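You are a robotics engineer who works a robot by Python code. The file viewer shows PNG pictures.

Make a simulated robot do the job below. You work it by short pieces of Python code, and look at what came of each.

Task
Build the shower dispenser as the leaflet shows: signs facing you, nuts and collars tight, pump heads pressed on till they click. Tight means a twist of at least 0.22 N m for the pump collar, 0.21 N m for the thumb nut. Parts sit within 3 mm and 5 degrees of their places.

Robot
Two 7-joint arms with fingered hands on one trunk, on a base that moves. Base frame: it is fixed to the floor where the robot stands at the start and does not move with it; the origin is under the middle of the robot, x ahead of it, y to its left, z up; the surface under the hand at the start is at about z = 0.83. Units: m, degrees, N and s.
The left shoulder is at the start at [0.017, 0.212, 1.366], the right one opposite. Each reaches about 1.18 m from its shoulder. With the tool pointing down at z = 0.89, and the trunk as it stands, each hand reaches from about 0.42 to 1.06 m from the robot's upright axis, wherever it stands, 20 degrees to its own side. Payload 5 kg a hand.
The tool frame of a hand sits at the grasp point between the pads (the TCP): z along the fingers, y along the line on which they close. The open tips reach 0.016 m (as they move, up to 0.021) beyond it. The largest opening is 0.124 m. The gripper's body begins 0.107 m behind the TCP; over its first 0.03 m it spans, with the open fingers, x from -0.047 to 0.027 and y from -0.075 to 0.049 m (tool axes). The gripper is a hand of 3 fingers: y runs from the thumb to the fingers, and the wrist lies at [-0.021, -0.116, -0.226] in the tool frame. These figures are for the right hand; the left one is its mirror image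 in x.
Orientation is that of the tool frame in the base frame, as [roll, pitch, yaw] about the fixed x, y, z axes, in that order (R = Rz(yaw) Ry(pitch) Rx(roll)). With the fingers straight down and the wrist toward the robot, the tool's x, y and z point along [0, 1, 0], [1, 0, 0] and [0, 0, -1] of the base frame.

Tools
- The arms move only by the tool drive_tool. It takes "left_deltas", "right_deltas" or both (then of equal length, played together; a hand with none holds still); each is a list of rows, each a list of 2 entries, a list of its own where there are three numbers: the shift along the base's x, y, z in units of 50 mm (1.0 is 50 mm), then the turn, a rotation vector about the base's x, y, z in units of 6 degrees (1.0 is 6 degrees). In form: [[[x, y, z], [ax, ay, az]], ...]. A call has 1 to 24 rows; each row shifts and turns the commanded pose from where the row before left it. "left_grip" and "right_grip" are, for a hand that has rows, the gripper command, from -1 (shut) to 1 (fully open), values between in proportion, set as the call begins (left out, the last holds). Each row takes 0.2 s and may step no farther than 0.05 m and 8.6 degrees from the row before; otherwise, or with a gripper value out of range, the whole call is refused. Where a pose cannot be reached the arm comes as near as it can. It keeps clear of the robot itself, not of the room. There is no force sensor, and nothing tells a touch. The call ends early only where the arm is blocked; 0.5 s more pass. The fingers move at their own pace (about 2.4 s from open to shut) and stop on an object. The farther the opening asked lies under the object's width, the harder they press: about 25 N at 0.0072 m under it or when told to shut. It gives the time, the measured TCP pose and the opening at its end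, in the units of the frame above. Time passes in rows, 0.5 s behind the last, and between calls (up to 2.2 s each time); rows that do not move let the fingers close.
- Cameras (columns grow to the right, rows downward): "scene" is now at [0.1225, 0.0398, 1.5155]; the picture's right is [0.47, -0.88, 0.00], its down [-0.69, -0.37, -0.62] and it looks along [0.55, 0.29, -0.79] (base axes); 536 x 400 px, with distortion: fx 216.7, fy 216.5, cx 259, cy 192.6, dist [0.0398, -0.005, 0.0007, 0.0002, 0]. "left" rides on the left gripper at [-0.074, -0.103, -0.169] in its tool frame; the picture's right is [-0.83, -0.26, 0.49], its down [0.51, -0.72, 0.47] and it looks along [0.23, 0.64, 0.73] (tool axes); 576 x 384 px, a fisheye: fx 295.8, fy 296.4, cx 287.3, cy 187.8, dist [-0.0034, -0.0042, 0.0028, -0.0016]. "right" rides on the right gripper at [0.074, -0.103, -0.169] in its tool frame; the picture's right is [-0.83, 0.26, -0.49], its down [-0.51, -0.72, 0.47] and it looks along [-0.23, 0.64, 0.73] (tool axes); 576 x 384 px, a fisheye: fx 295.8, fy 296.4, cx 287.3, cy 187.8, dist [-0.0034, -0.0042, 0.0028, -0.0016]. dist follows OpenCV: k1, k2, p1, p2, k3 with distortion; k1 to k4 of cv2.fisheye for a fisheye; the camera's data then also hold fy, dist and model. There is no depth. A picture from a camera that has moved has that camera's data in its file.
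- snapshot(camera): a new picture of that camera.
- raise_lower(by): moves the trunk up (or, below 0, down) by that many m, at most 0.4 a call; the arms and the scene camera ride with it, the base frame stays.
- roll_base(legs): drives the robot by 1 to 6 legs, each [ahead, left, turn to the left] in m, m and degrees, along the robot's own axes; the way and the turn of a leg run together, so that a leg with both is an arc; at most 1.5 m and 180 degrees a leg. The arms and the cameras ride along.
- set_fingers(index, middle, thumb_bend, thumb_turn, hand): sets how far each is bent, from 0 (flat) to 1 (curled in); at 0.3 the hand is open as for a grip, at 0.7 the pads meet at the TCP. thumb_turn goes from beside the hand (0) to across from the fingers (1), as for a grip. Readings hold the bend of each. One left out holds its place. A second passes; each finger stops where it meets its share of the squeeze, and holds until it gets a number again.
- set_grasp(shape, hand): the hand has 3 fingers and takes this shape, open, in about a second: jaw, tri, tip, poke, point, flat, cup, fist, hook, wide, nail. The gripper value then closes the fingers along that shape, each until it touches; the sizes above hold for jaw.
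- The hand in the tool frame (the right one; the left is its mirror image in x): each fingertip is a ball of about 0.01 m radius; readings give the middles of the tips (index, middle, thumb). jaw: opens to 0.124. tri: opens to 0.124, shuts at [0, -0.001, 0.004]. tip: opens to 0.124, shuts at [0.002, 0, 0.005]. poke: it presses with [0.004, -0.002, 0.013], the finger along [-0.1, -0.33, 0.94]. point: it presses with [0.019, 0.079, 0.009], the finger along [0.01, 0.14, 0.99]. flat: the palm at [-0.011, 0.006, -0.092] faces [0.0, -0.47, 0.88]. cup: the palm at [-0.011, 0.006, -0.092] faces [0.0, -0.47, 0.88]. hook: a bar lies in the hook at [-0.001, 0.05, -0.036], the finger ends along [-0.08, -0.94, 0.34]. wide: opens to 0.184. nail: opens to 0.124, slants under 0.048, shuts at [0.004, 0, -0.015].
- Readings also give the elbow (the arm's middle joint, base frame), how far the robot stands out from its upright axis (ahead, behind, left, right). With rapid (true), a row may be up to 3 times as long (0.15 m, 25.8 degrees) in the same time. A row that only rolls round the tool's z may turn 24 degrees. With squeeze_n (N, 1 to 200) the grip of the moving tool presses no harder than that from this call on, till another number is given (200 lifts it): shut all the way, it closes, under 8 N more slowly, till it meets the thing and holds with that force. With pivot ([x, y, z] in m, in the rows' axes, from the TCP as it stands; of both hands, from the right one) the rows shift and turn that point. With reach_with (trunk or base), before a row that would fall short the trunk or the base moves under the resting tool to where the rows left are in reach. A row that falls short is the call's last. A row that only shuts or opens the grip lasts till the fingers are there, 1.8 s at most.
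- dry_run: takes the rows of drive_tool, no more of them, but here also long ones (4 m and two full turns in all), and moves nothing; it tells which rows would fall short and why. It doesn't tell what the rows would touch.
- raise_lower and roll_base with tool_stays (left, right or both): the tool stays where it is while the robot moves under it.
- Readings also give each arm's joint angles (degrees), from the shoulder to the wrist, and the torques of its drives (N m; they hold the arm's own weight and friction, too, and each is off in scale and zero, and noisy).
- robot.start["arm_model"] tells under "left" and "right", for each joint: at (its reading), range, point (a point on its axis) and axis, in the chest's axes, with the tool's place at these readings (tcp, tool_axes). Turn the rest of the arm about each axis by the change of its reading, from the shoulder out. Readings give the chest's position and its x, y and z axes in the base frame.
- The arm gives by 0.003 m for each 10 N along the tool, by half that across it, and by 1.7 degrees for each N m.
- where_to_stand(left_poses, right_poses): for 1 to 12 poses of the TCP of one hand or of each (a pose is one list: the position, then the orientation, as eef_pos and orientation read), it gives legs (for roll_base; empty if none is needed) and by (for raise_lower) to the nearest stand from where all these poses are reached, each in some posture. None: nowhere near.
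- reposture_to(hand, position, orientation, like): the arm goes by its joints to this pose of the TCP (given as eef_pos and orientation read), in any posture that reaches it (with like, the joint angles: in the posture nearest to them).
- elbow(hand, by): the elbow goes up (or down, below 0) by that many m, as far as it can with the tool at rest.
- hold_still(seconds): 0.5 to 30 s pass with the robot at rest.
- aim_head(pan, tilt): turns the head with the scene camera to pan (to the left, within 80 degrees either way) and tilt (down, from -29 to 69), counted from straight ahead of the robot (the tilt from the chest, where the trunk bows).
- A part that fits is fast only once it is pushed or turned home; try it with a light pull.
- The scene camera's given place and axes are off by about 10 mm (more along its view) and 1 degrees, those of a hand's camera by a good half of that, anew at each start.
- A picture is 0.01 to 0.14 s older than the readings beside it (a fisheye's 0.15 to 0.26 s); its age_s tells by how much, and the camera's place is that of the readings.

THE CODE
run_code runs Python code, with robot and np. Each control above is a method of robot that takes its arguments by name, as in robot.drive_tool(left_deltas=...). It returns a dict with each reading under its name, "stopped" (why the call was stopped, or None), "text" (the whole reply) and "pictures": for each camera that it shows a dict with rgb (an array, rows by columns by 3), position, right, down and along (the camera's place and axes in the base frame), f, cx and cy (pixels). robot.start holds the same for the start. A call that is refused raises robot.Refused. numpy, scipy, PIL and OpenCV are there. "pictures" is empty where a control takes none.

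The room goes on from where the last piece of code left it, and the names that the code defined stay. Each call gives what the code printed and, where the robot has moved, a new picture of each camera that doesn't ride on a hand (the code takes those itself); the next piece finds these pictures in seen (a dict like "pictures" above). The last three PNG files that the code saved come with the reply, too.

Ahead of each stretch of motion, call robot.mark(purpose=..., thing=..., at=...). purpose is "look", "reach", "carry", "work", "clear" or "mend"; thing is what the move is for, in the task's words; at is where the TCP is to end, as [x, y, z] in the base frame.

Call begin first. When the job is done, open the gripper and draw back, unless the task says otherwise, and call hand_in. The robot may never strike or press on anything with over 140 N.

Request:
begin()

```text
The code runs in /workdir/runs/start0.
clock: 0.0
left_eef_pos: [0.5784, 0.4633, 1.0583]
left_orientation: [180.0, 0.0, 90.0]
left_finger_gap: 0.1231
left_shape: jaw
left_bend: [0.3, 0.3, 0.3, 0.97]
left_fingertips: [[-0.0098, 0.0709, 0.0035], [0.0159, 0.0717, 0.0042], [-0.0002, -0.0723, 0.0024]]
left_joint angles: [18.3, 45.2, 11.8, 119.2, 45.0, -89.8, 12.8]
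left_joint torques: [20.39, 24.39, 12.54, 8.68, -0.08, 1.04, 0.23]
left_elbow: [0.1002, 0.5563, 1.0445]
right_eef_pos: [0.5051, -0.0623, 1.0604]
right_orientation: [180.0, 0.0, 90.0]
right_finger_gap: 0.1232
right_shape: jaw
right_bend: [0.3, 0.3, 0.3, 0.97]
right_fingertips: [[0.0087, 0.0713, 0.0045], [-0.0161, 0.0719, 0.0052], [0.0002, -0.0714, 0.0026]]
right_joint angles: [48.9, 33.0, -48.2, 137.4, 24.4, -110.8, 61.9]
right_joint torques: [19.6, 4.17, 10.17, 9.12, -1.29, 0.52, 0.08]
right_elbow: [0.2948, -0.4481, 1.0567]
trunk travel left (down, up): [-0.549, 0.014]
robot x, y, heading: [0.0006, -0.0014, 0.0]
stands out: [0.674, 0.26, 0.646, 0.542]
chest position: [-0.0033, -0.0004, 1.3701]
chest axes: [[0.984, 0.0, -0.1782], [0.0, 1.0, 0.0], [0.1782, 0.0, 0.984]]
head pan, tilt: [28.1, 51.8]
at 0 s; pictures: scene
```

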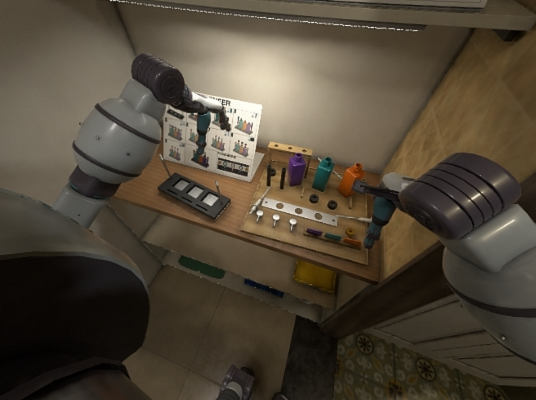

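```python
import numpy as np, cv2
from PIL import Image
print(robot.start.keys())
print(robot.start['arm_model'])
def save(p,name,scale=1,crop=None):
    im=Image.fromarray(p['rgb'])
    if crop: im=im.crop(crop)
    if scale!=1: im=im.resize((int(im.width*scale),int(im.height*scale)),Image.LANCZOS)
    im.save(name)
P={}
for c in ['scene','left','right']:
    r=robot.snapshot(camera=c)
    P[c]=r['pictures'][c]
    print(c,{k:v for k,v in P[c].items() if k!='rgb'})
save(P['scene'],'s.png',5,(130,70,410,290))
save(P['left'],'l.png',2.5)
save(P['right'],'r.png',2.5)
```

```text
dict_keys(['stopped', 'text', 'clock', 'left_eef_pos', 'left_orientation', 'left_finger_gap', 'left_shape', 'left_bend', 'left_fingertips', 'left_joint angles', 'left_joint torques', 'left_elbow', 'right_eef_pos', 'right_orientation', 'right_finger_gap', 'right_shape', 'right_bend', 'right_fingertips', 'right_joint angles', 'right_joint torques', 'right_elbow', 'trunk travel left (down, up)', 'robot x, y, heading', 'stands out', 'chest position', 'chest axes', 'head pan, tilt', 'pictures', 'arm_model'])
{'left': {'at': [18.33, 45.23, 11.75, 119.15, 44.99, -89.85, 12.75], 'range': [[-66.0, 170.0], [-23.0, 147.0], [-147.0, 147.0], [2.0, 144.0], [-164.0, 164.0], [-115.0, 115.0], [-172.0, 172.0]], 'point': [[0.02, 0.1279, 0.0], [0.02, 0.2117, 0.0], [0.0518, 0.3136, -0.096], [0.1577, 0.5565, -0.3038], [0.2739, 0.5501, -0.2161], [0.4733, 0.4839, -0.0016], [0.5137, 0.4839, -0.0389]], 'axis': [[0.0, -1.0, 0.0], [0.9493, 0.0, 0.3144], [-0.2214, -0.71, 0.6685], [0.4119, -0.6895, -0.5958], [-0.6641, 0.2205, -0.7144], [-0.1498, -0.9754, -0.1618], [-0.7342, 0.0001, 0.6789]], 'slides': [False, False, False, False, False, False, False], 'tcp': [0.6274, 0.4625, -0.2029], 'tool_axes': [[-0.0001, 1.0, -0.0003], [0.9841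, 0.0001, 0.1778], [0.1778, -0.0002, -0.9841]]}, 'right': {'at': [48.95, 33.04, -48.18, 137.43, 24.36, -110.84, 61.88], 'range': [[-66.0, 170.0], [-23.0, 147.0], [-147.0, 147.0], [2.0, 144.0], [-164.0, 164.0], [-115.0, 115.0], [-172.0, 172.0]], 'point': [[0.02, -0.128, 0.0], [0.02, -0.2117, 0.0], [0.1107, -0.29, -0.079], [0.3491, -0.4502, -0.2549], [0.3895, -0.3304, -0.1822], [0.4009, -0.0829, -0.0125], [0.4413, -0.0829, -0.0498]], 'axis': [[0.0, -1.0, 0.0], [-0.6567, 0.0, -0.7541], [0.6321, -0.5453, -0.5505], [0.2153, -0.5589, 0.8008], [0.0379, 0.8242, 0.5651], [0.5986, -0.4715, 0.6476], [0.7343, -0.0001, -0.6788]], 'slides': [False, False, False, False, False, False, False], 'tcp': [0.555, -0.0616, -0.2138], 'tool_axes': [[0.0003, 1.0, 0.0002], [0.984, -0.0003, 0.1779], [0.1779, 0.0001, -0.984]]}}
scene {'position': array([0.1225, 0.0398, 1.5155]), 'right': array([ 0.4706, -0.8824,  0.    ]), 'down': array([-0.6929, -0.3696, -0.6191]), 'along': array([ 0.5462,  0.2913, -0.7853]), 'f': 216.7, 'cx': 259.0, 'cy': 192.6, 'fy': 216.5, 'dist': array([ 0.0398, -0.005 ,  0.0007,  0.0002,  0.    ]), 'model': 'radial', 'age_s': 0.022}
left {'position': array([0.4745, 0.3879, 1.2271]), 'right': array([-0.2615, -0.8303, -0.4922]), 'down': array([-0.7215,  0.5069, -0.4717]), 'along': array([ 0.6412,  0.2318, -0.7315]), 'f': 295.8, 'cx': 287.3, 'cy': 187.8, 'fy': 296.4, 'dist': array([-0.0034, -0.0042,  0.0028, -0.0016]), 'model': 'fisheye', 'age_s': 0.156}
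right {'position': array([0.4028, 0.0123, 1.2295]), 'right': array([ 0.2633, -0.8302,  0.4914]), 'down': array([-0.7215, -0.5075, -0.471 ]), 'along': array([ 0.6404, -0.2306, -0.7326]), 'f': 295.8, 'cx': 287.3, 'cy': 187.8, 'fy': 296.4, 'dist': array([-0.0034, -0.0042,  0.0028, -0.0016]), 'model': 'fisheye', 'age_s': 0.175}
at 0 s; pictures: s.png, l.png, r.png
```

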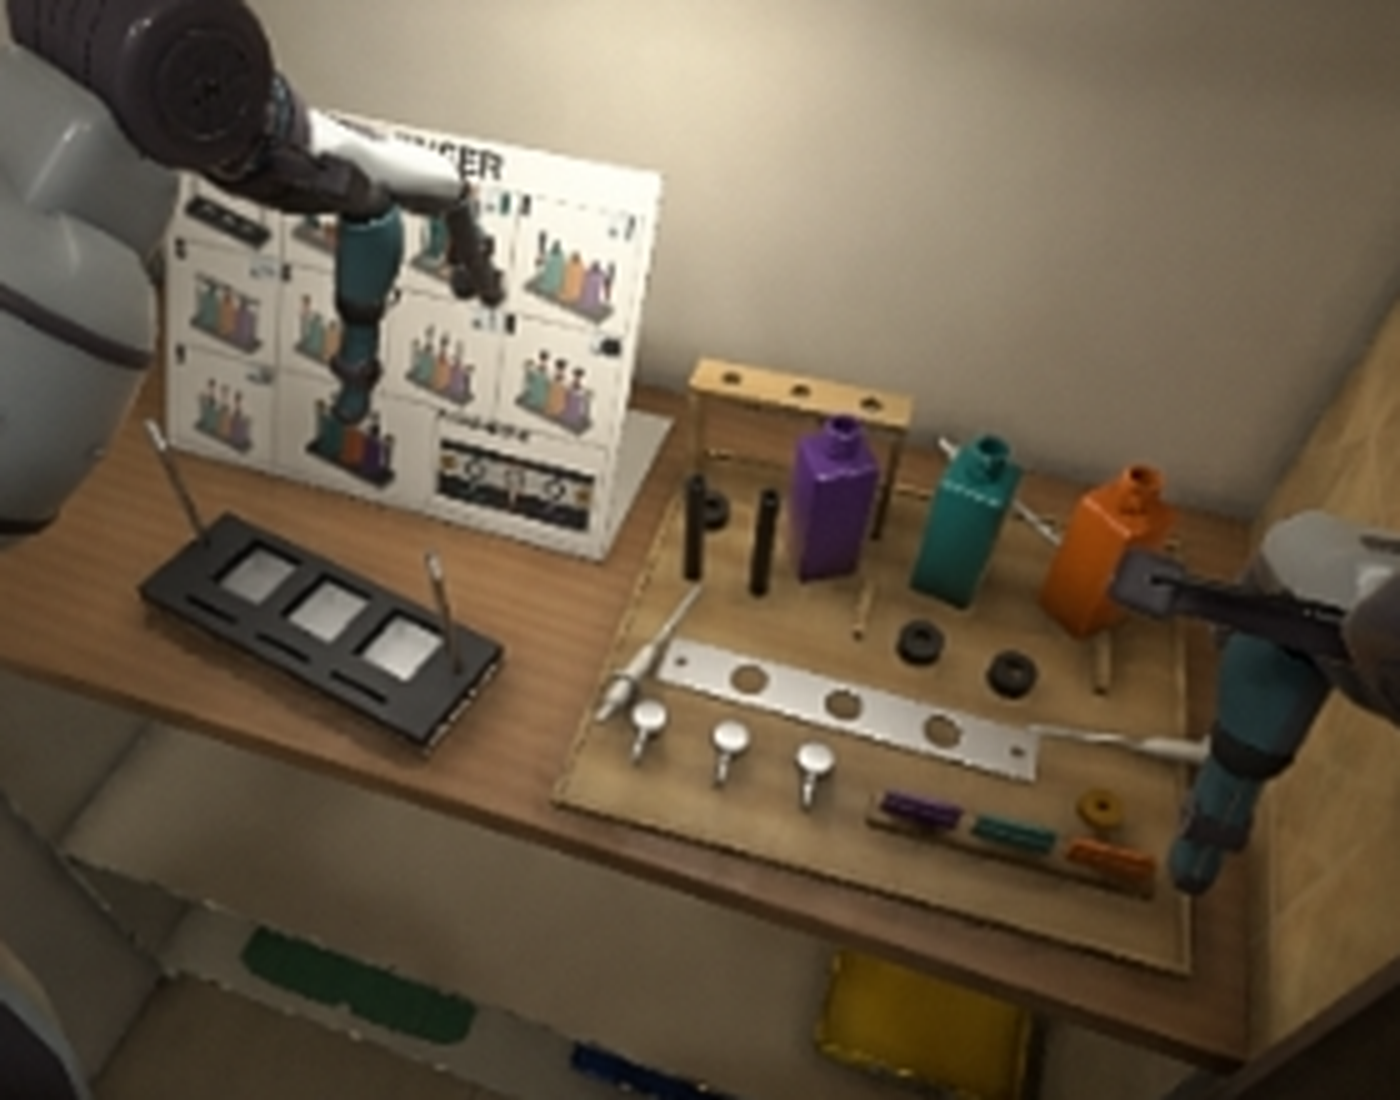

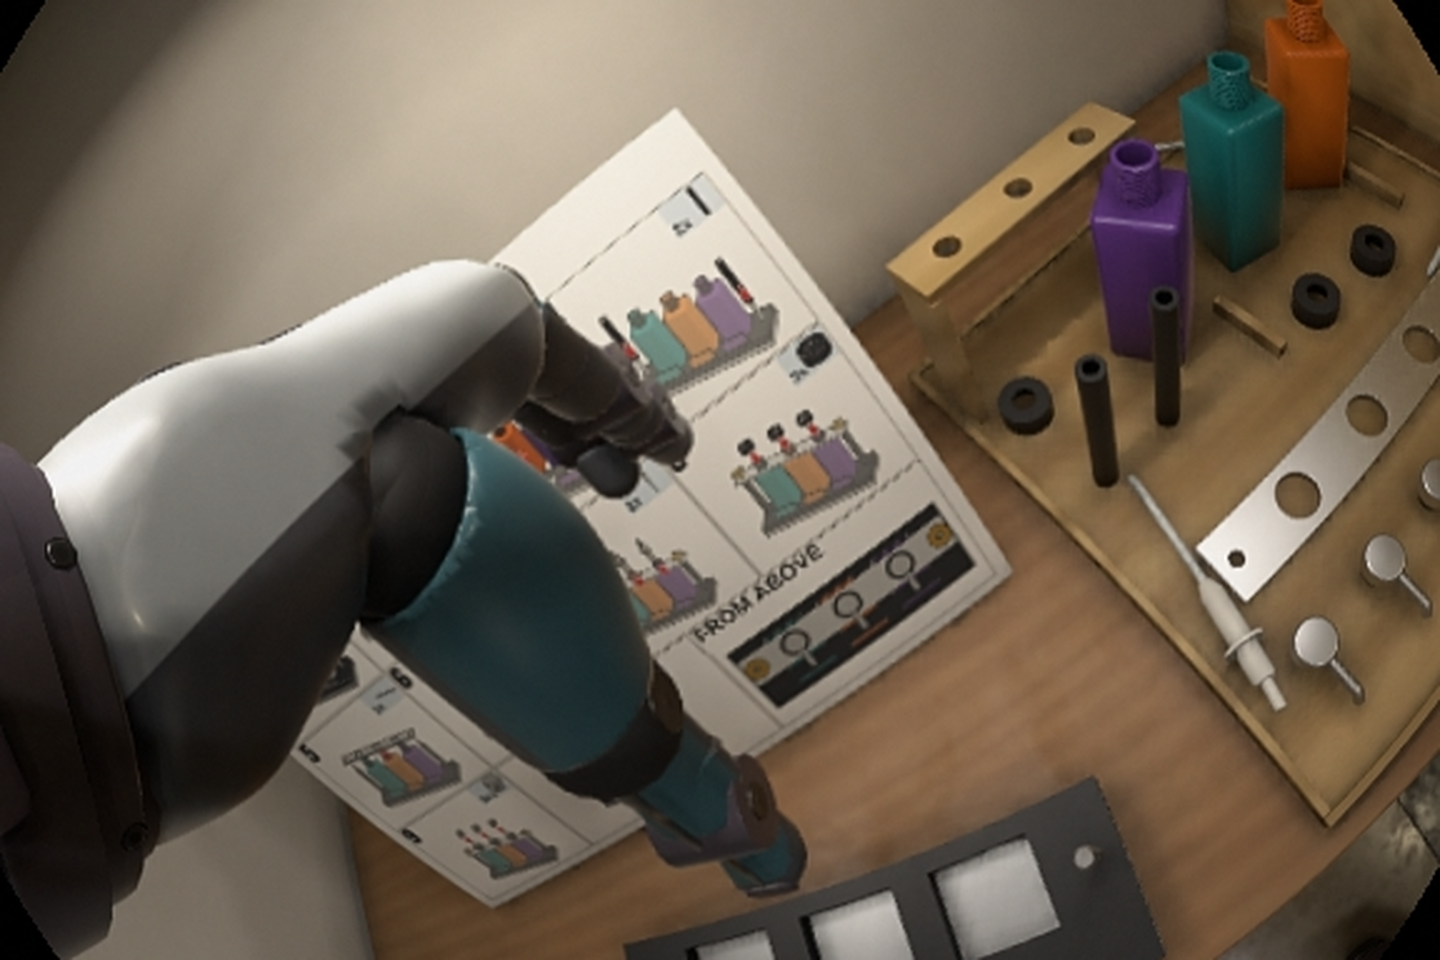

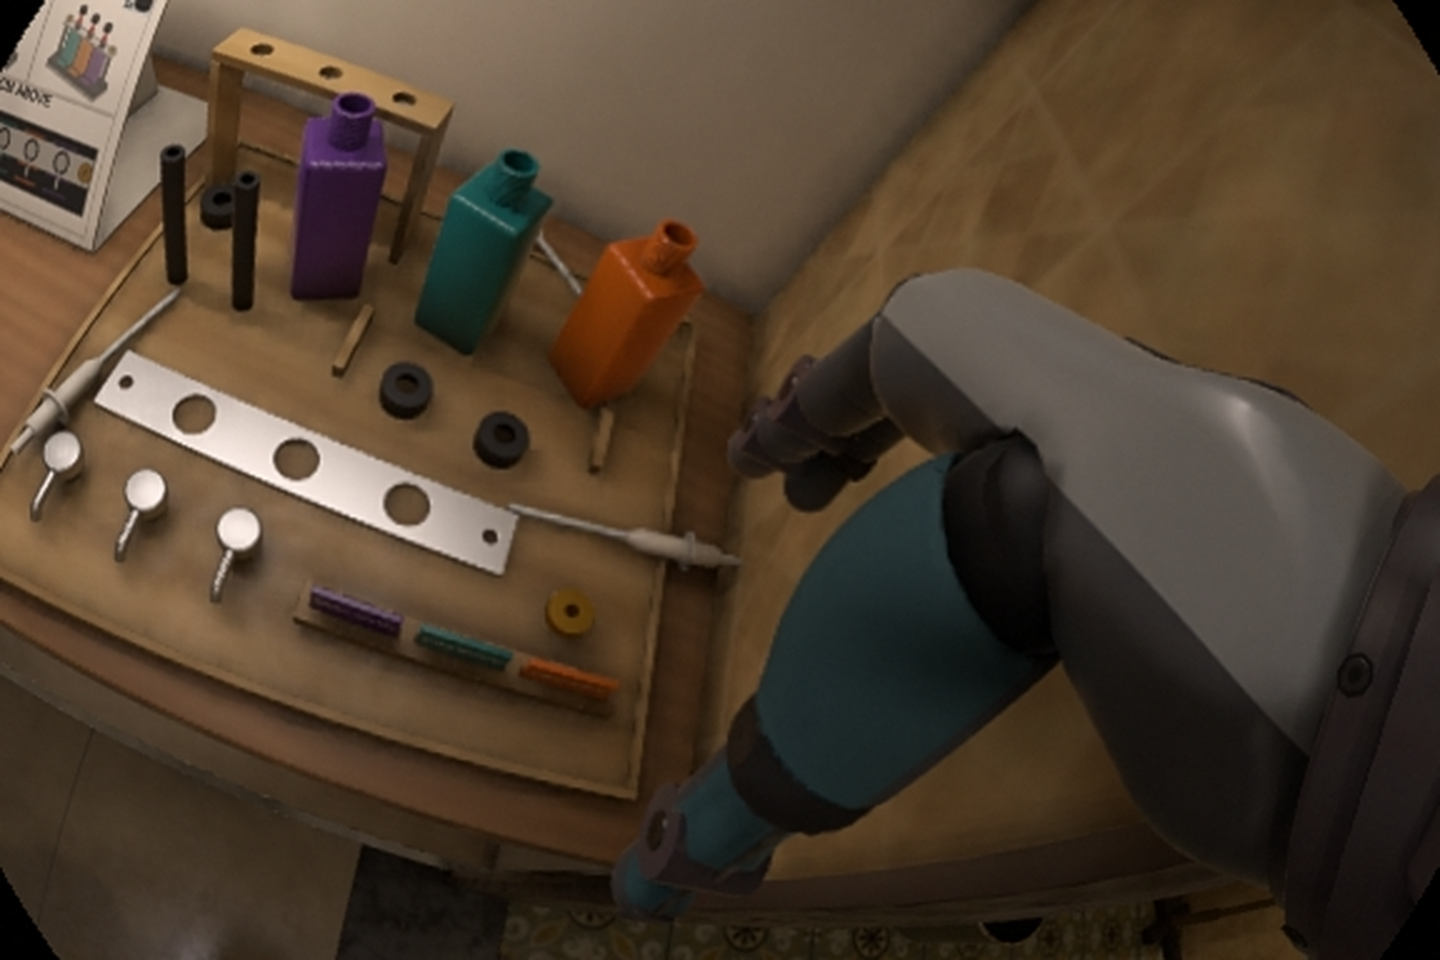

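```python
from scipy.spatial.transform import Rotation as Rot
def camR(p): return np.array([p['right'],p['down'],p['along']]).T
def K(p): return np.array([[p['f'],0,p['cx']],[0,p['fy'],p['cy']],[0,0,1.]])
def proj(p,X):
    X=np.asarray(X,float); sh=X.shape[:-1]
    Xc=(X.reshape(-1,3)-p['position'])@camR(p)
    d=p['dist']
    if p['model']=='fisheye':
        r=np.hypot(Xc[:,0],Xc[:,1])+1e-12; th=np.arctan2(r,Xc[:,2])
        td=th*(1+d[0]*th**2+d[1]*th**4+d[2]*th**6+d[3]*th**8)
        u=Xc[:,0]/r*td; v=Xc[:,1]/r*td
    else:
        x=Xc[:,0]/Xc[:,2]; y=Xc[:,1]/Xc[:,2]; r2=x*x+y*y
        k=1+d[0]*r2+d[1]*r2**2+d[4]*r2**3
        u=x*k+2*d[2]*x*y+d[3]*(r2+2*x*x); v=y*k+d[2]*(r2+2*y*y)+2*d[3]*x*y
    return np.stack([u*p['f']+p['cx'],v*p['fy']+p['cy']],-1).reshape(sh+(2,))
def ray(p,uv):
    uv=np.asarray(uv,float)
    d=p['dist']
    if p['model']=='fisheye':
        a=(uv[0]-p['cx'])/p['f']; b=(uv[1]-p['cy'])/p['fy']; td=np.hypot(a,b)+1e-12; th=td
        for i in range(20): th=td/(1+d[0]*th**2+d[1]*th**4+d[2]*th**6+d[3]*th**8)
        v=np.array([a/td*np.sin(th),b/td*np.sin(th),np.cos(th)])
    else:
        q=cv2.undistortPoints(uv.reshape(1,1,2),K(p),np.array(d)).ravel(); v=np.array([q[0],q[1],1.]); v/=np.linalg.norm(v)
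    return camR(p)@v
def onz(p,uv,z):
    r=ray(p,uv); return p['position']+r*(z-p['position'][2])/r[2]
def tri(obs):
    A=np.zeros((3,3)); b=np.zeros(3)
    for p,uv in obs:
        r=ray(p,uv); M=np.eye(3)-np.outer(r,r); A+=M; b+=M@p['position']
    X=np.linalg.solve(A,b)
    return X,[np.round(proj(p,X)-np.array(uv),1) for p,uv in obs]
def warp(p,o,u,v,W,H):
    # o + i*u + j*v
    ii,jj=np.meshgrid(np.arange(W),np.arange(H))
    X=np.array(o)+ii[...,None]*np.array(u)+jj[...,None]*np.array(v)
    m=proj(p,X).astype(np.float32)
    return cv2.remap(p['rgb'],m[...,0],m[...,1],cv2.INTER_CUBIC)
def sc(u,v): return (130+(u+.5)/5-.5,70+(v+.5)/5-.5)
def h(u,v,s=2.5): return ((u+.5)/s-.5,(v+.5)/s-.5)
S,L,R=P['scene'],P['left'],P['right']
np.set_printoptions(precision=4,suppress=True,linewidth=160)
pts={'leaf TR':[(S,sc(661,173)),(L,h(675,108))],
'leaf BR':[(S,sc(603,559)),(L,h(1012,574)),(R,h(92,250))],
'leaf BL':[(S,sc(166,450)),(L,h(492,907))],
'purple top':[(S,sc(843,425)),(L,h(1134,155)),(R,h(353,105))],
'teal top':[(S,sc(992,445)),(L,h(1228,63)),(R,h(517,162))],
'orange top':[(S,sc(1143,476)),(R,h(676,235))],
'sleeve1 top':[(S,sc(695,481)),(L,h(1091,366)),(R,h(173,153))],
'sleeve2 top':[(S,sc(769,495)),(L,h(1164,297)),(R,h(247,179))],
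'plate holeL':[(S,sc(681,661)),(L,h(1237,559)),(R,h(126,381))],
'plate holeR':[(S,sc(1017,751)),(R,h(490,537))],
'plate h1':[(S,sc(750,679)),(L,h(1298,495)),(R,h(194,414))],
'head1':[(S,sc(649,714)),(L,h(1315,640)),(R,h(62,451))],
'head2':[(S,sc(730,737)),(L,h(1384,556)),(R,h(146,490))],
'tray FL':[(S,sc(554,801)),(L,h(1326,823))],
'tray FR':[(S,sc(1189,970)),(R,h(636,796))],
'rack h1':[(S,sc(732,377)),(L,h(946,246)),(R,h(261,49))],
'rack h3':[(S,sc(871,403)),(L,h(1081,135)),(R,h(404,98))],
'rodR top':[(S,sc(432,557)),(L,h(1085,857))],
'nut':[(S,sc(1101,804)),(R,h(571,610))],
'base BR':[(S,sc(503,650)),(L,h(1094,777))],
}
for k,o in pts.items(): print(k,*tri(o))
```

```text
leaf TR [0.8025 0.3914 1.0832] [array([-0.2, -0.9]), array([2.3, 1.2])]
leaf BR [0.6411 0.3674 0.8179] [array([-1.7, -0.1]), array([3.4, 1.6]), array([ 3.8, -2.1])]
leaf BL [0.5884 0.8164 0.7932] [array([-0.9, -0.8]), array([ 2.7, -0.3])]
purple top [0.7259 0.2047 0.9722] [array([-1.8, -0.5]), array([3.3, 2.8]), array([ 5.2, -1.4])]
teal top [0.7545 0.1024 0.9723] [array([-2.3, -0.3]), array([1.9, 1.6]), array([ 5.7, -0.2])]
orange top [0.7269 0.0013 1.0065] [array([-2.4,  0.7]), array([ 5.6, -0.3])]
sleeve1 top [0.6596 0.2901 0.9323] [array([-1.2, -0.4]), array([3.7, 3.9]), array([ 4.4, -2.4])]
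sleeve2 top [0.6712 0.2352 0.9328] [array([-1.5, -0.4]), array([3.3, 2.9]), array([ 4.8, -1.8])]
plate holeL [0.5725 0.2551 0.8273] [array([-1.2, -0.4]), array([2.5, 2.3]), array([ 3.7, -1.4])]
plate holeR [0.5898 0.0033 0.8679] [array([-1.1, -1. ]), array([2.2, 2.9])]
plate h1 [0.582  0.2011 0.8271] [array([-1.5, -0.3]), array([2.4, 2. ]), array([ 4.3, -1.3])]
head1 [0.5079 0.2483 0.8426] [array([-1.1, -0.2]), array([2.5, 2.5]), array([ 3.8, -2. ])]
head2 [0.52   0.1877 0.8418] [array([-1. , -0.5]), array([2.1, 2.7]), array([ 4. , -1.2])]
tray FL [0.428  0.281  0.8098] [array([-0.3,  0.1]), array([ 0.4, -0.9])]
tray FR [ 0.5129 -0.1424  0.8178] [array([-1.5, -0. ]), array([2.9, 0.2])]
rack h1 [0.7583 0.3105 0.9524] [array([-1.9, -0.3]), array([4.2, 2.8]), array([ 4.9, -2.2])]
rack h3 [0.7817 0.2012 0.9524] [array([-1.9, -0.5]), array([2.9, 2.4]), array([ 4.9, -1.1])]
rodR top [0.4801 0.3969 0.965 ] [array([-0.6,  0.1]), array([ 1. , -1.9])]
nut [ 0.5893 -0.0593  0.8445] [array([-1.7, -0.5]), array([3.5, 1.6])]
base BR [0.5183 0.3816 0.8233] [array([-0.3,  0. ]), array([ 0.4, -0.8])]
at 0 s; pictures: none, as the robot has not moved
```

```python
TR=np.array([0.8025,0.3914,1.0832]);BR=np.array([0.6411,0.3674,0.8179]);BL=np.array([0.5884,0.8164,0.7932])
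BL=BR+(BL-BR)*0.96; BL[2]=0.815
u=(BR-BL); v=(BR-TR); TL=TR-u
W,H=1500,1000
a=warp(L,TL-0.05*u-0.05*v,u*1.1/W,v*1.1/H,W,H); Image.fromarray(a).save('a.png')
a=warp(S,TL-0.05*u-0.05*v,u*1.1/W,v*1.1/H,W,H); Image.fromarray(a).save('b.png')
a=warp(S,[0.9,0.85,0.82],[0,-0.0007,0],[-0.0007,0,0],1550,800); Image.fromarray(a).save('c.png')
```

```text
at 0 s; pictures: a.png, b.png, c.png
```

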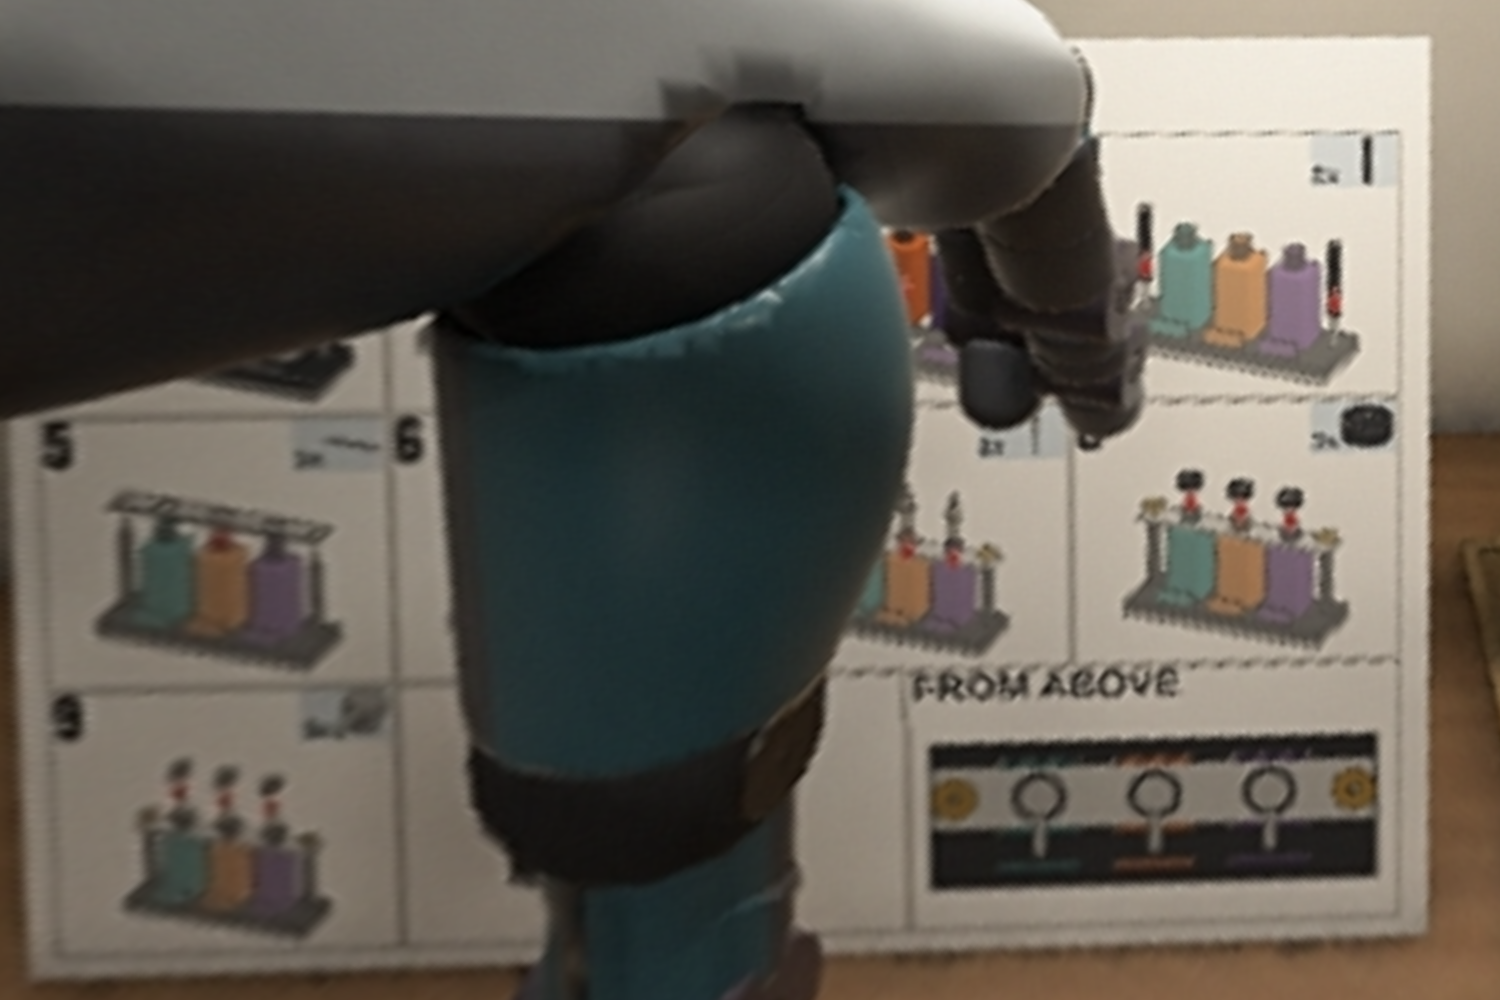

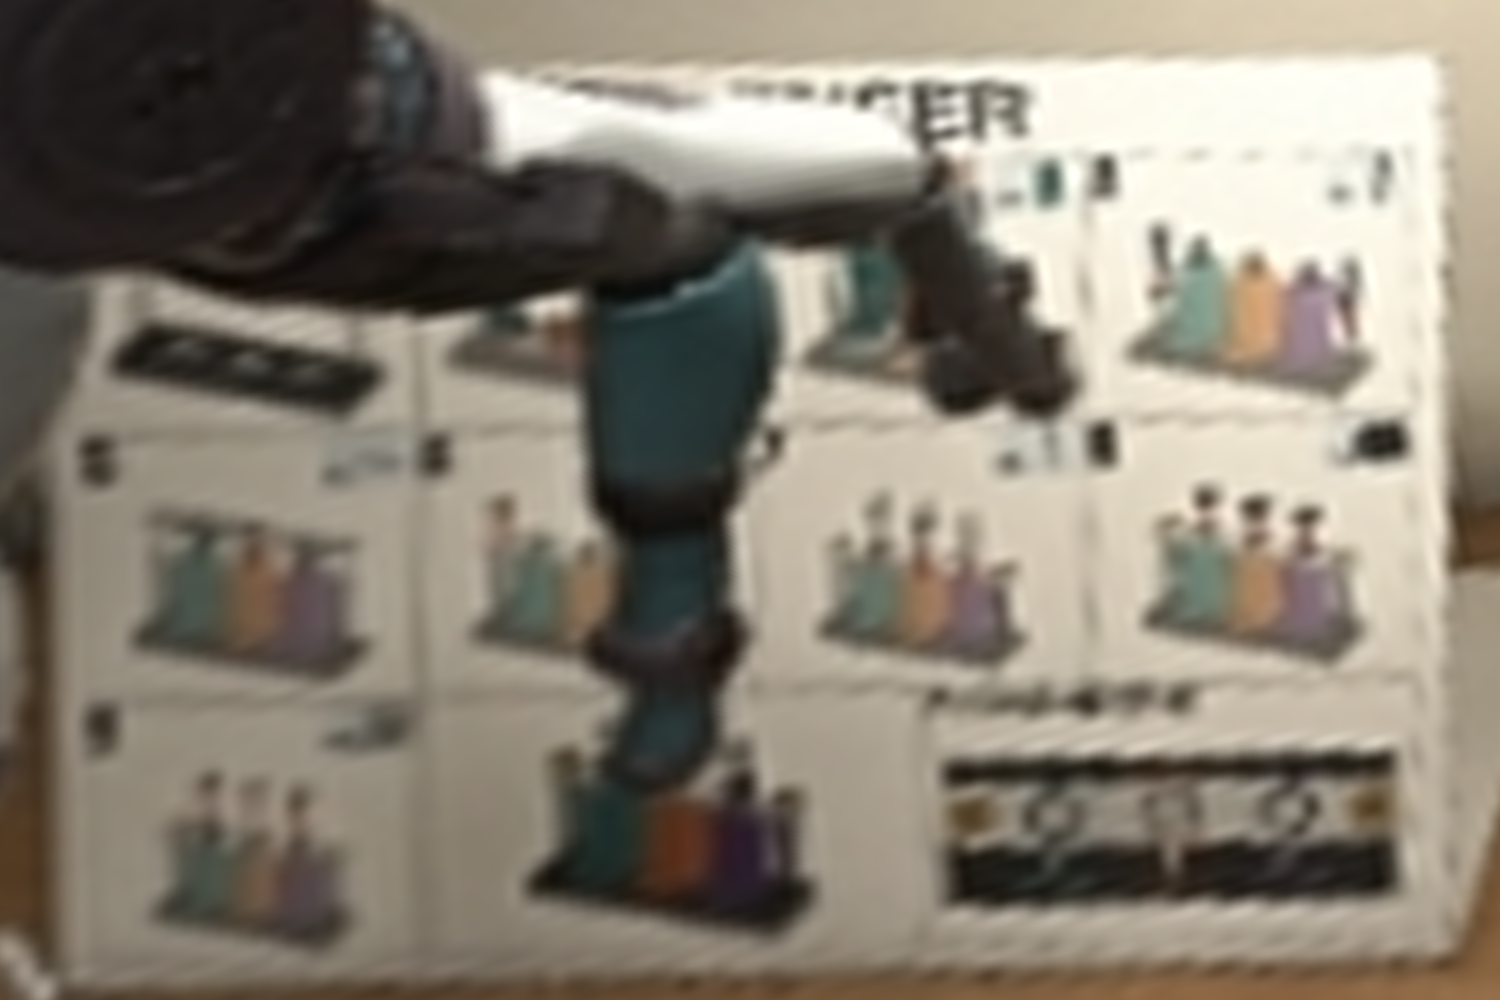

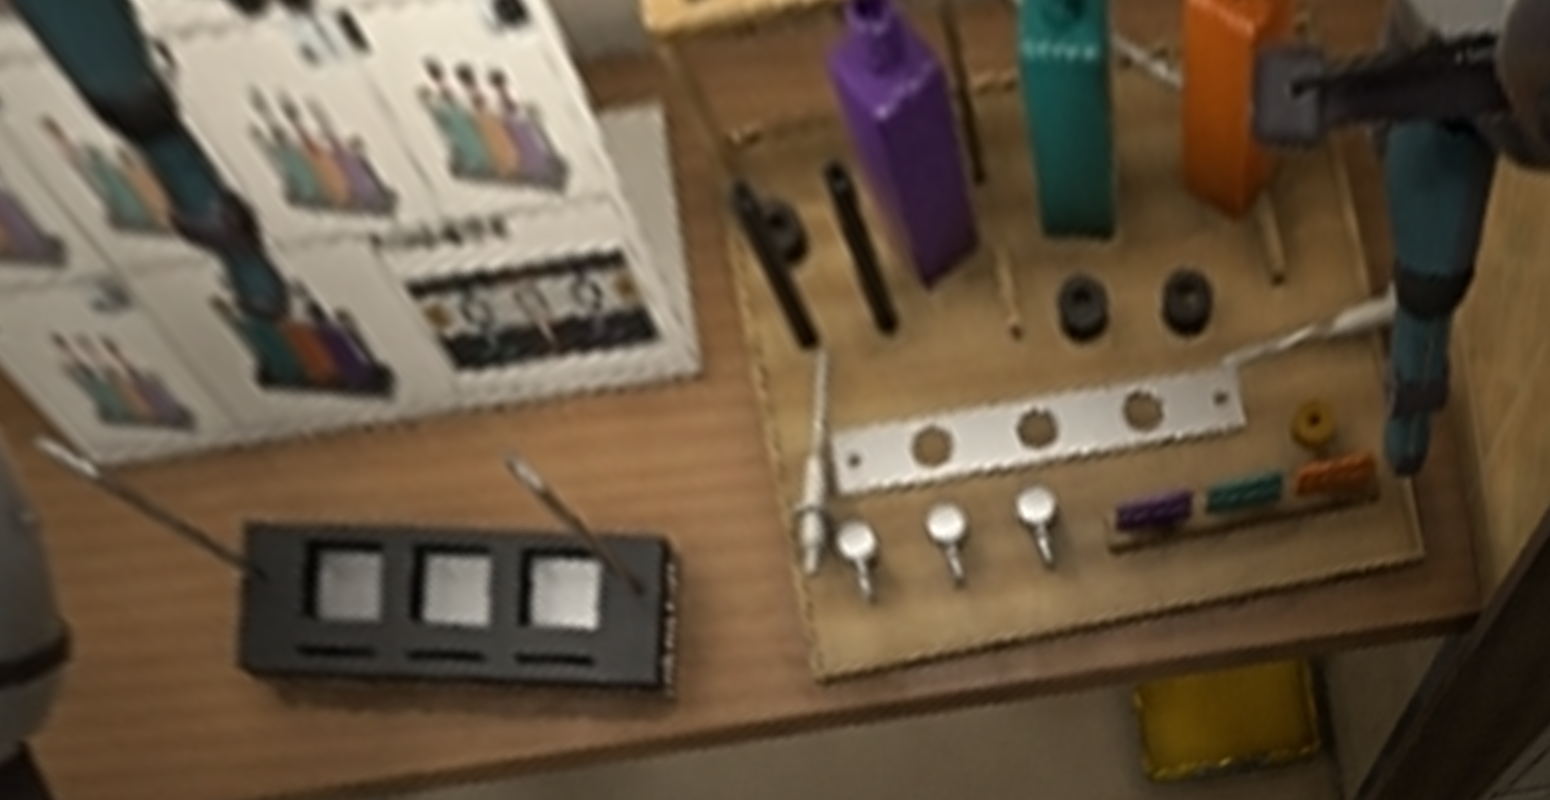

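```python
def gam(a,g=0.6): return (255*(a/255.)**g).astype(np.uint8)
Image.fromarray(gam(S['rgb'])).resize((1608,1200),Image.LANCZOS).save('s.png')
Image.fromarray(gam(R['rgb'],0.7)).crop((0,0,310,330)).resize((1395,1485),Image.LANCZOS).save('r.png')
Image.fromarray(gam(L['rgb'],0.7)).crop((340,0,576,340)).resize((1062,1530),Image.LANCZOS).save('l.png')
import os; print(os.cpu_count())
```

```text
2
at 0 s; pictures: s.png, r.png, l.png
```

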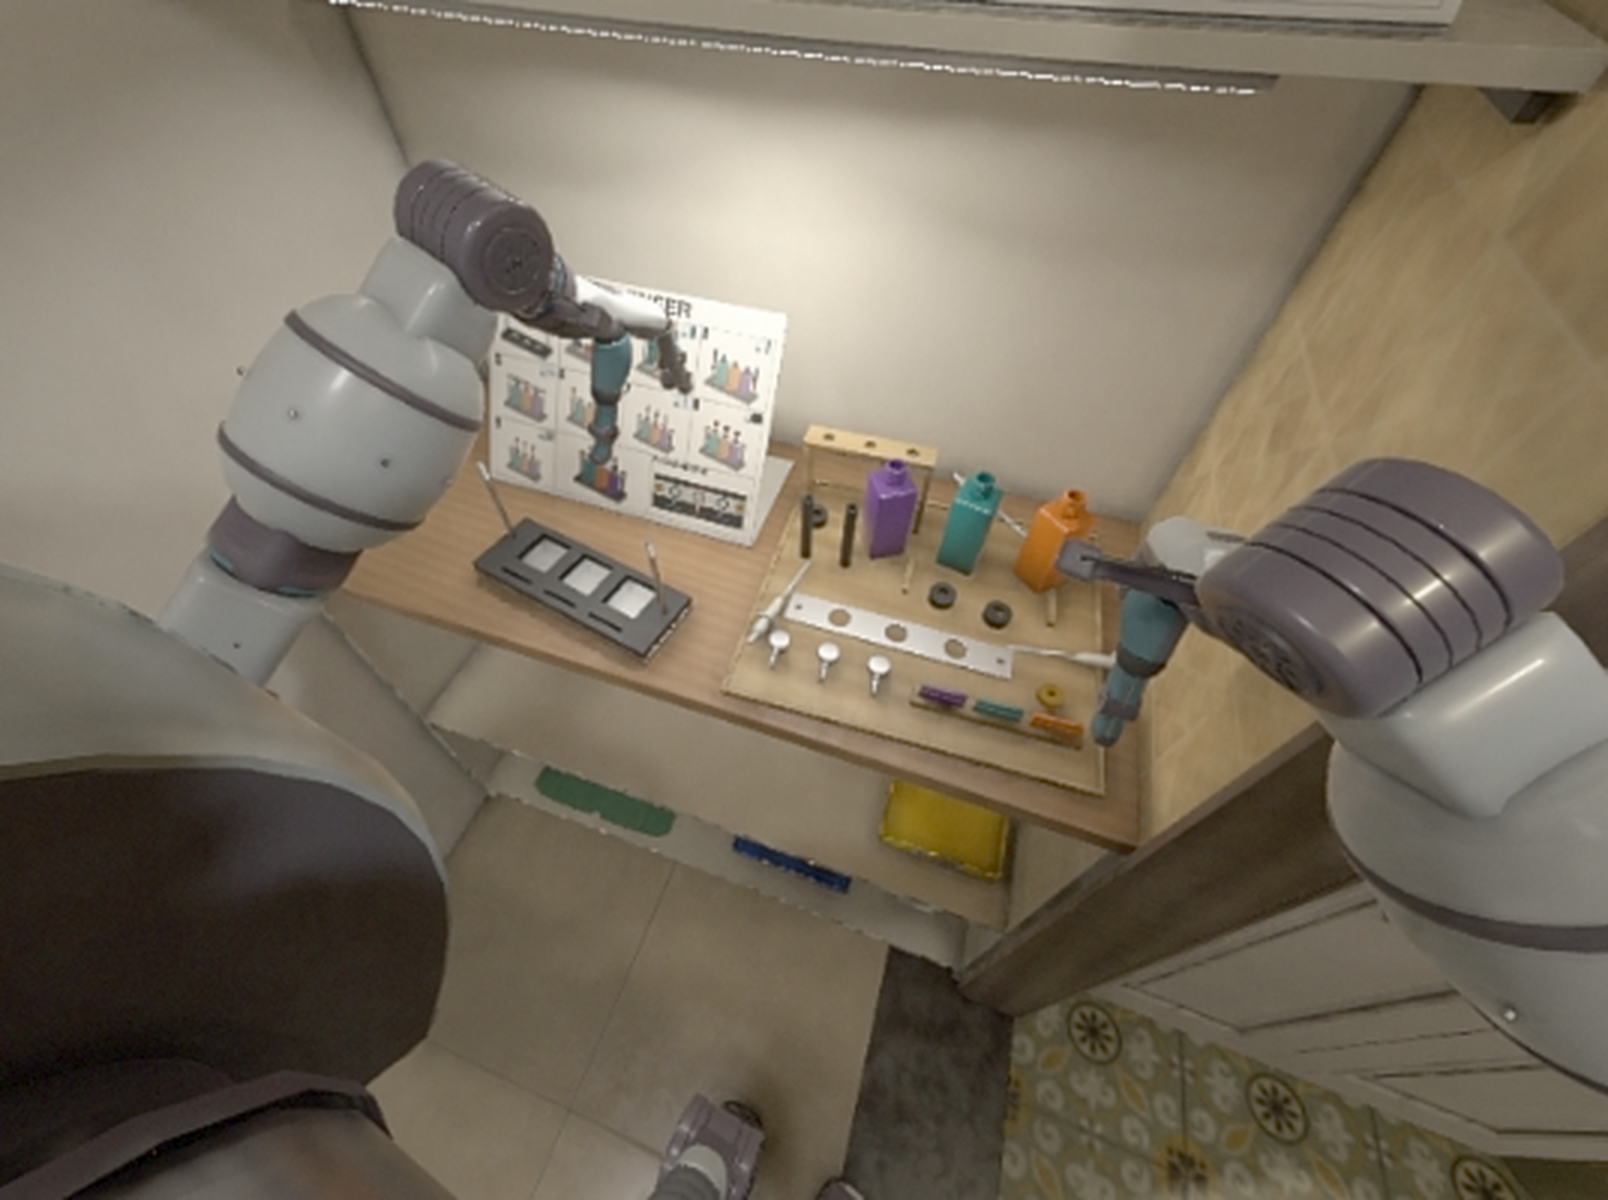

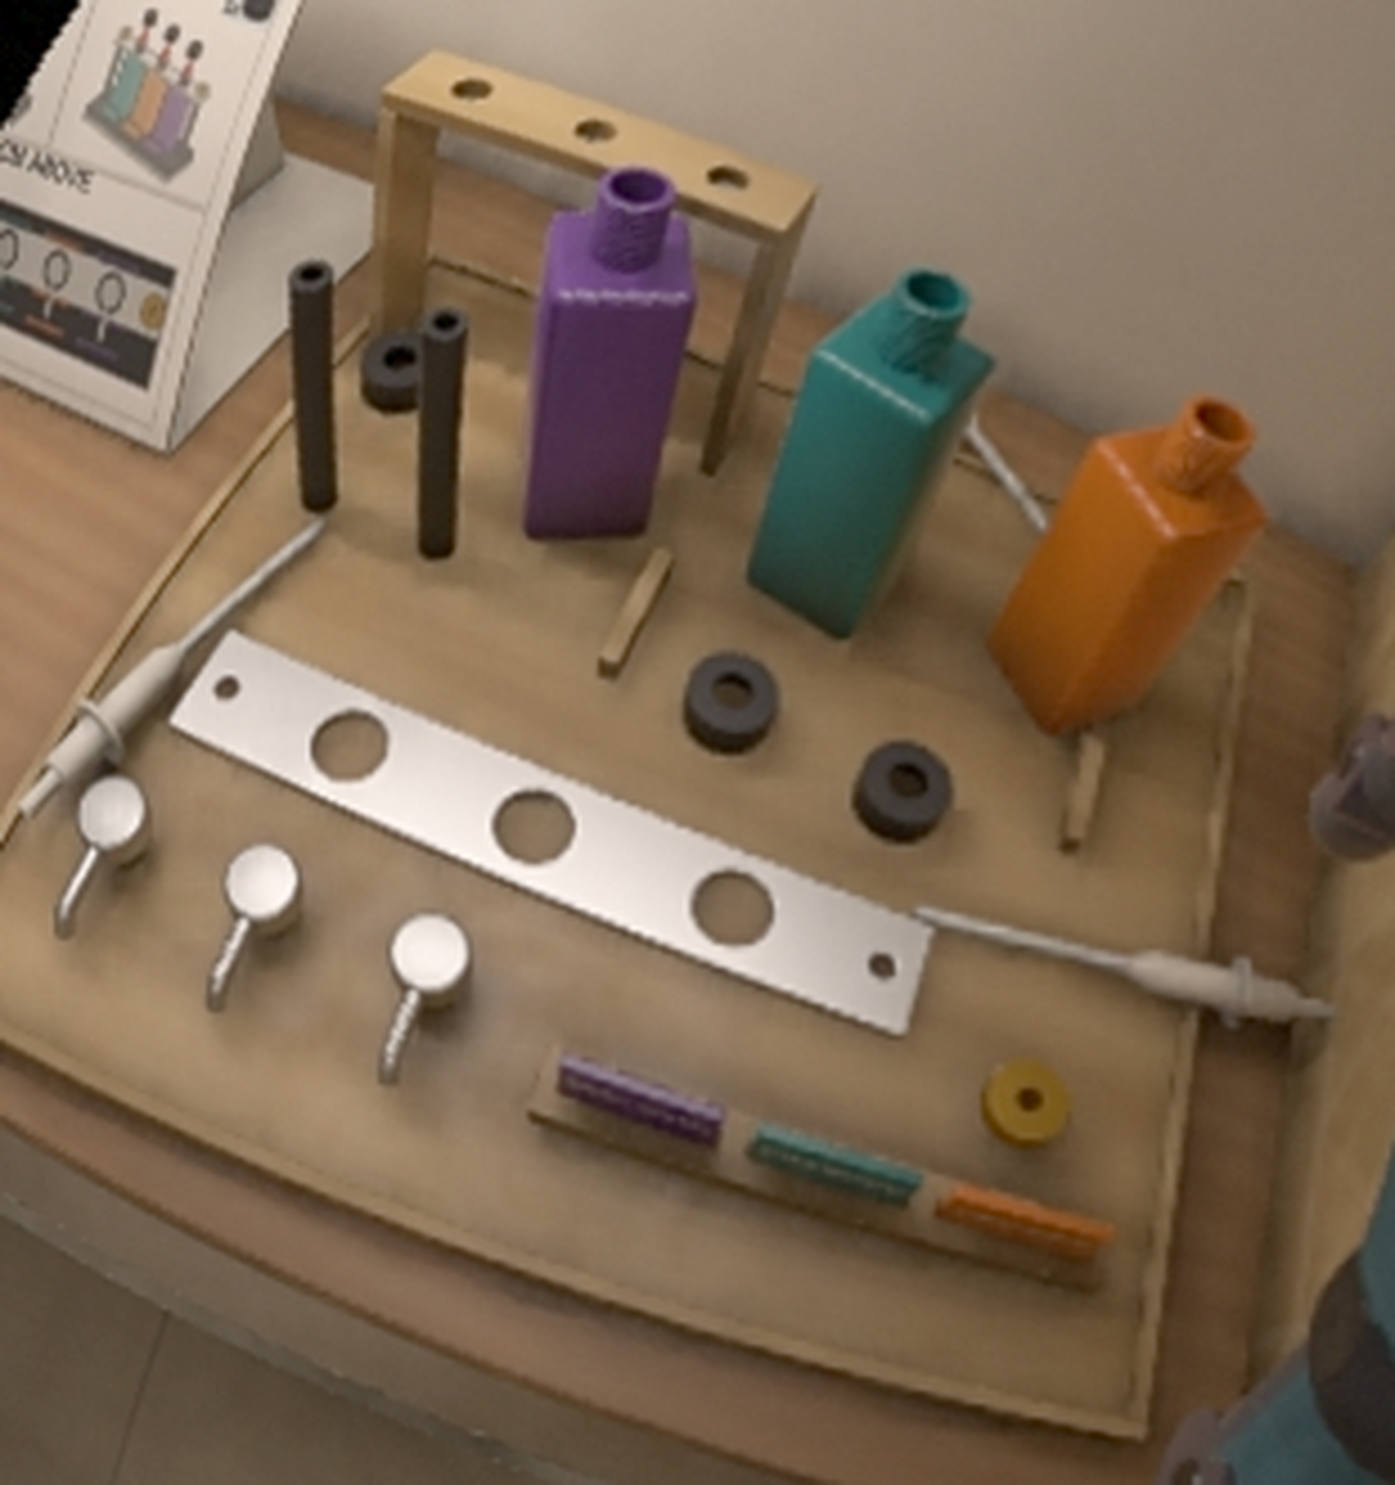

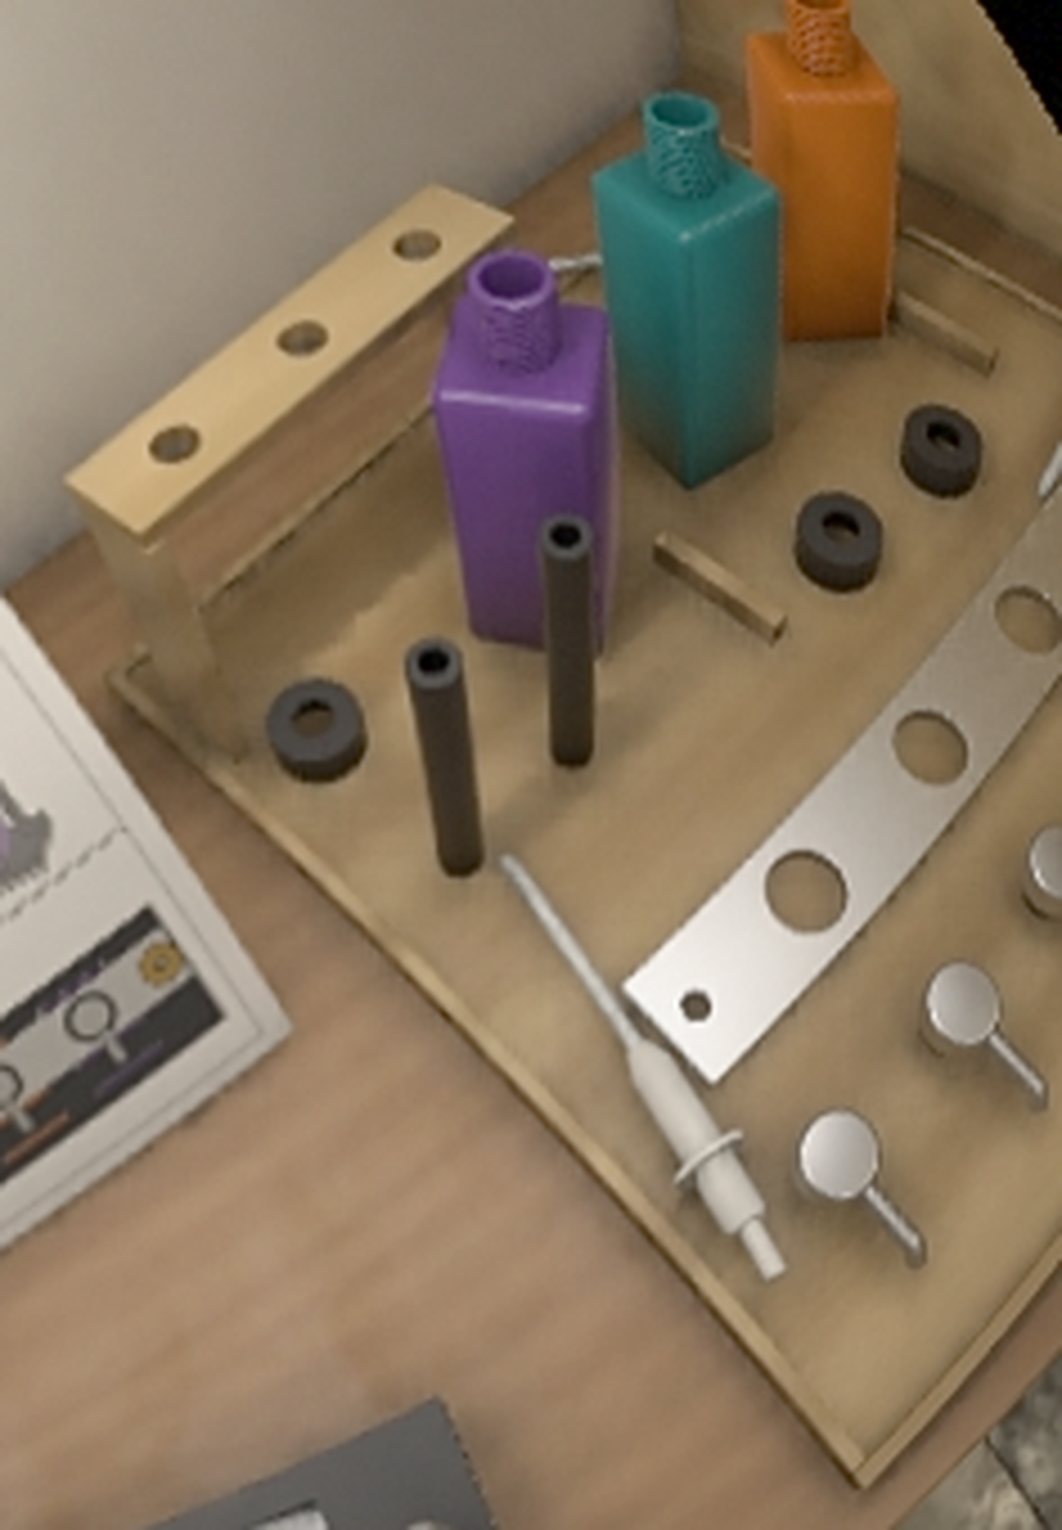

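```python
def s3(u,v): return ((u+.5)/3-.5,(v+.5)/3-.5)
for n,uv,z in [('table FL',(330,592),0.82),('table FR',(1138,842),0.82),('table BR',(1145,522),0.82),('table back',(800,445),0.82),('table front mid',(720,705),0.82),
   ('floor left wall a',(490,797),0),('floor left wall b',(447,862),0),('jamb floor a',(960,985),0),('jamb floor b',(1012,1015),0),('door floor',(1085,992),0),('door floor2',(1500,1155),0),('thresh',(890,950),0),('thresh2',(845,1170),0)]:
    print(n,onz(S,s3(*uv),z))
FR=onz(S,s3(1138,842),0.82);BRt=onz(S,s3(1145,522),0.82);FL=onz(S,s3(330,592),0.82)
def onplane(p,uv,P0,n):
    r=ray(p,uv); return p['position']+r*((P0-p['position'])@n)/(r@n)
e1=(BRt-FR)/np.linalg.norm(BRt-FR); e2=np.cross([0,0,1],e1); print(e1,(FL-FR)/np.linalg.norm(FL-FR))
for n,uv in [('shelf front bottom at R wall',(1588,92)),('shelf front top',(1607,45)),('shelf back at corner',(1425,86)),('bracket',(1520,122)),('bracket2',(1565,95)),('jamb',(1330,725)),('jamb2',(1607,520))]:
    print(n,onplane(S,s3(*uv),FR,e2))
for n,uv in [('back-left corner',(410,165)),('back-left corner up',(345,12))]:
    print(n,onplane(S,s3(*uv),BRt,e1))
print(robot.start['text'][:600])
```

```text
table FL [0.3088 0.809  0.82  ]
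table FR [ 0.4775 -0.1866  0.82  ]
table BR [ 0.9482 -0.1206  0.82  ]
table back [0.8674 0.3966 0.82  ]
table front mid [0.4067 0.2689 0.82  ]
floor left wall a [0.2911 0.8889 0.    ]
floor left wall b [ 0.1421  0.869  -0.    ]
jamb floor a [ 0.4477 -0.192   0.    ]
jamb floor b [ 0.4489 -0.2937  0.    ]
door floor [ 0.5536 -0.4078  0.    ]
door floor2 [ 0.6568 -1.0585  0.    ]
thresh [ 0.4376 -0.0494  0.    ]
thresh2 [ 0.1009 -0.1006  0.    ]
[0.9903 0.1388 0.    ] [-0.167  0.986  0.   ]
shelf front bottom at R wall [ 0.7426 -0.1494  1.381 ]
shelf front top [ 0.7606 -0.1469  1.3978]
shelf back at corner [ 0.9672 -0.1179  1.3261]
bracket [ 0.787  -0.1432  1.3537]
bracket2 [ 0.7622 -0.1467  1.3744]
jamb [ 0.4667 -0.1881  1.1112]
jamb2 [ 0.4784 -0.1864  1.2948]
back-left corner [0.7934 0.9837 1.1416]
back-left corner up [0.7929 0.9874 1.3018]
clock: 0.0
left_eef_pos: [0.5784, 0.4633, 1.0583]
left_orientation: [180.0, 0.0, 90.0]
left_finger_gap: 0.1231
left_shape: jaw
left_bend: [0.3, 0.3, 0.3, 0.97]
left_fingertips: [[-0.0098, 0.0709, 0.0035], [0.0159, 0.0717, 0.0042], [-0.0002, -0.0723, 0.0024]]
left_joint angles: [18.3, 45.2, 11.8, 119.2, 45.0, -89.8, 12.8]
left_joint torques: [20.39, 24.39, 12.54, 8.68, -0.08, 1.04, 0.23]
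left_elbow: [0.1002, 0.5563, 1.0445]
right_eef_pos: [0.5051, -0.0623, 1.0604]
right_orientation: [180.0, 0.0, 90.0]
right_finger_gap: 0.1232
right_shape: jaw
right_bend: [0.3, 0.3, 0.3, 0.97]
right_fingertips:
at 0 s; pictures: none, as the robot has not moved
```

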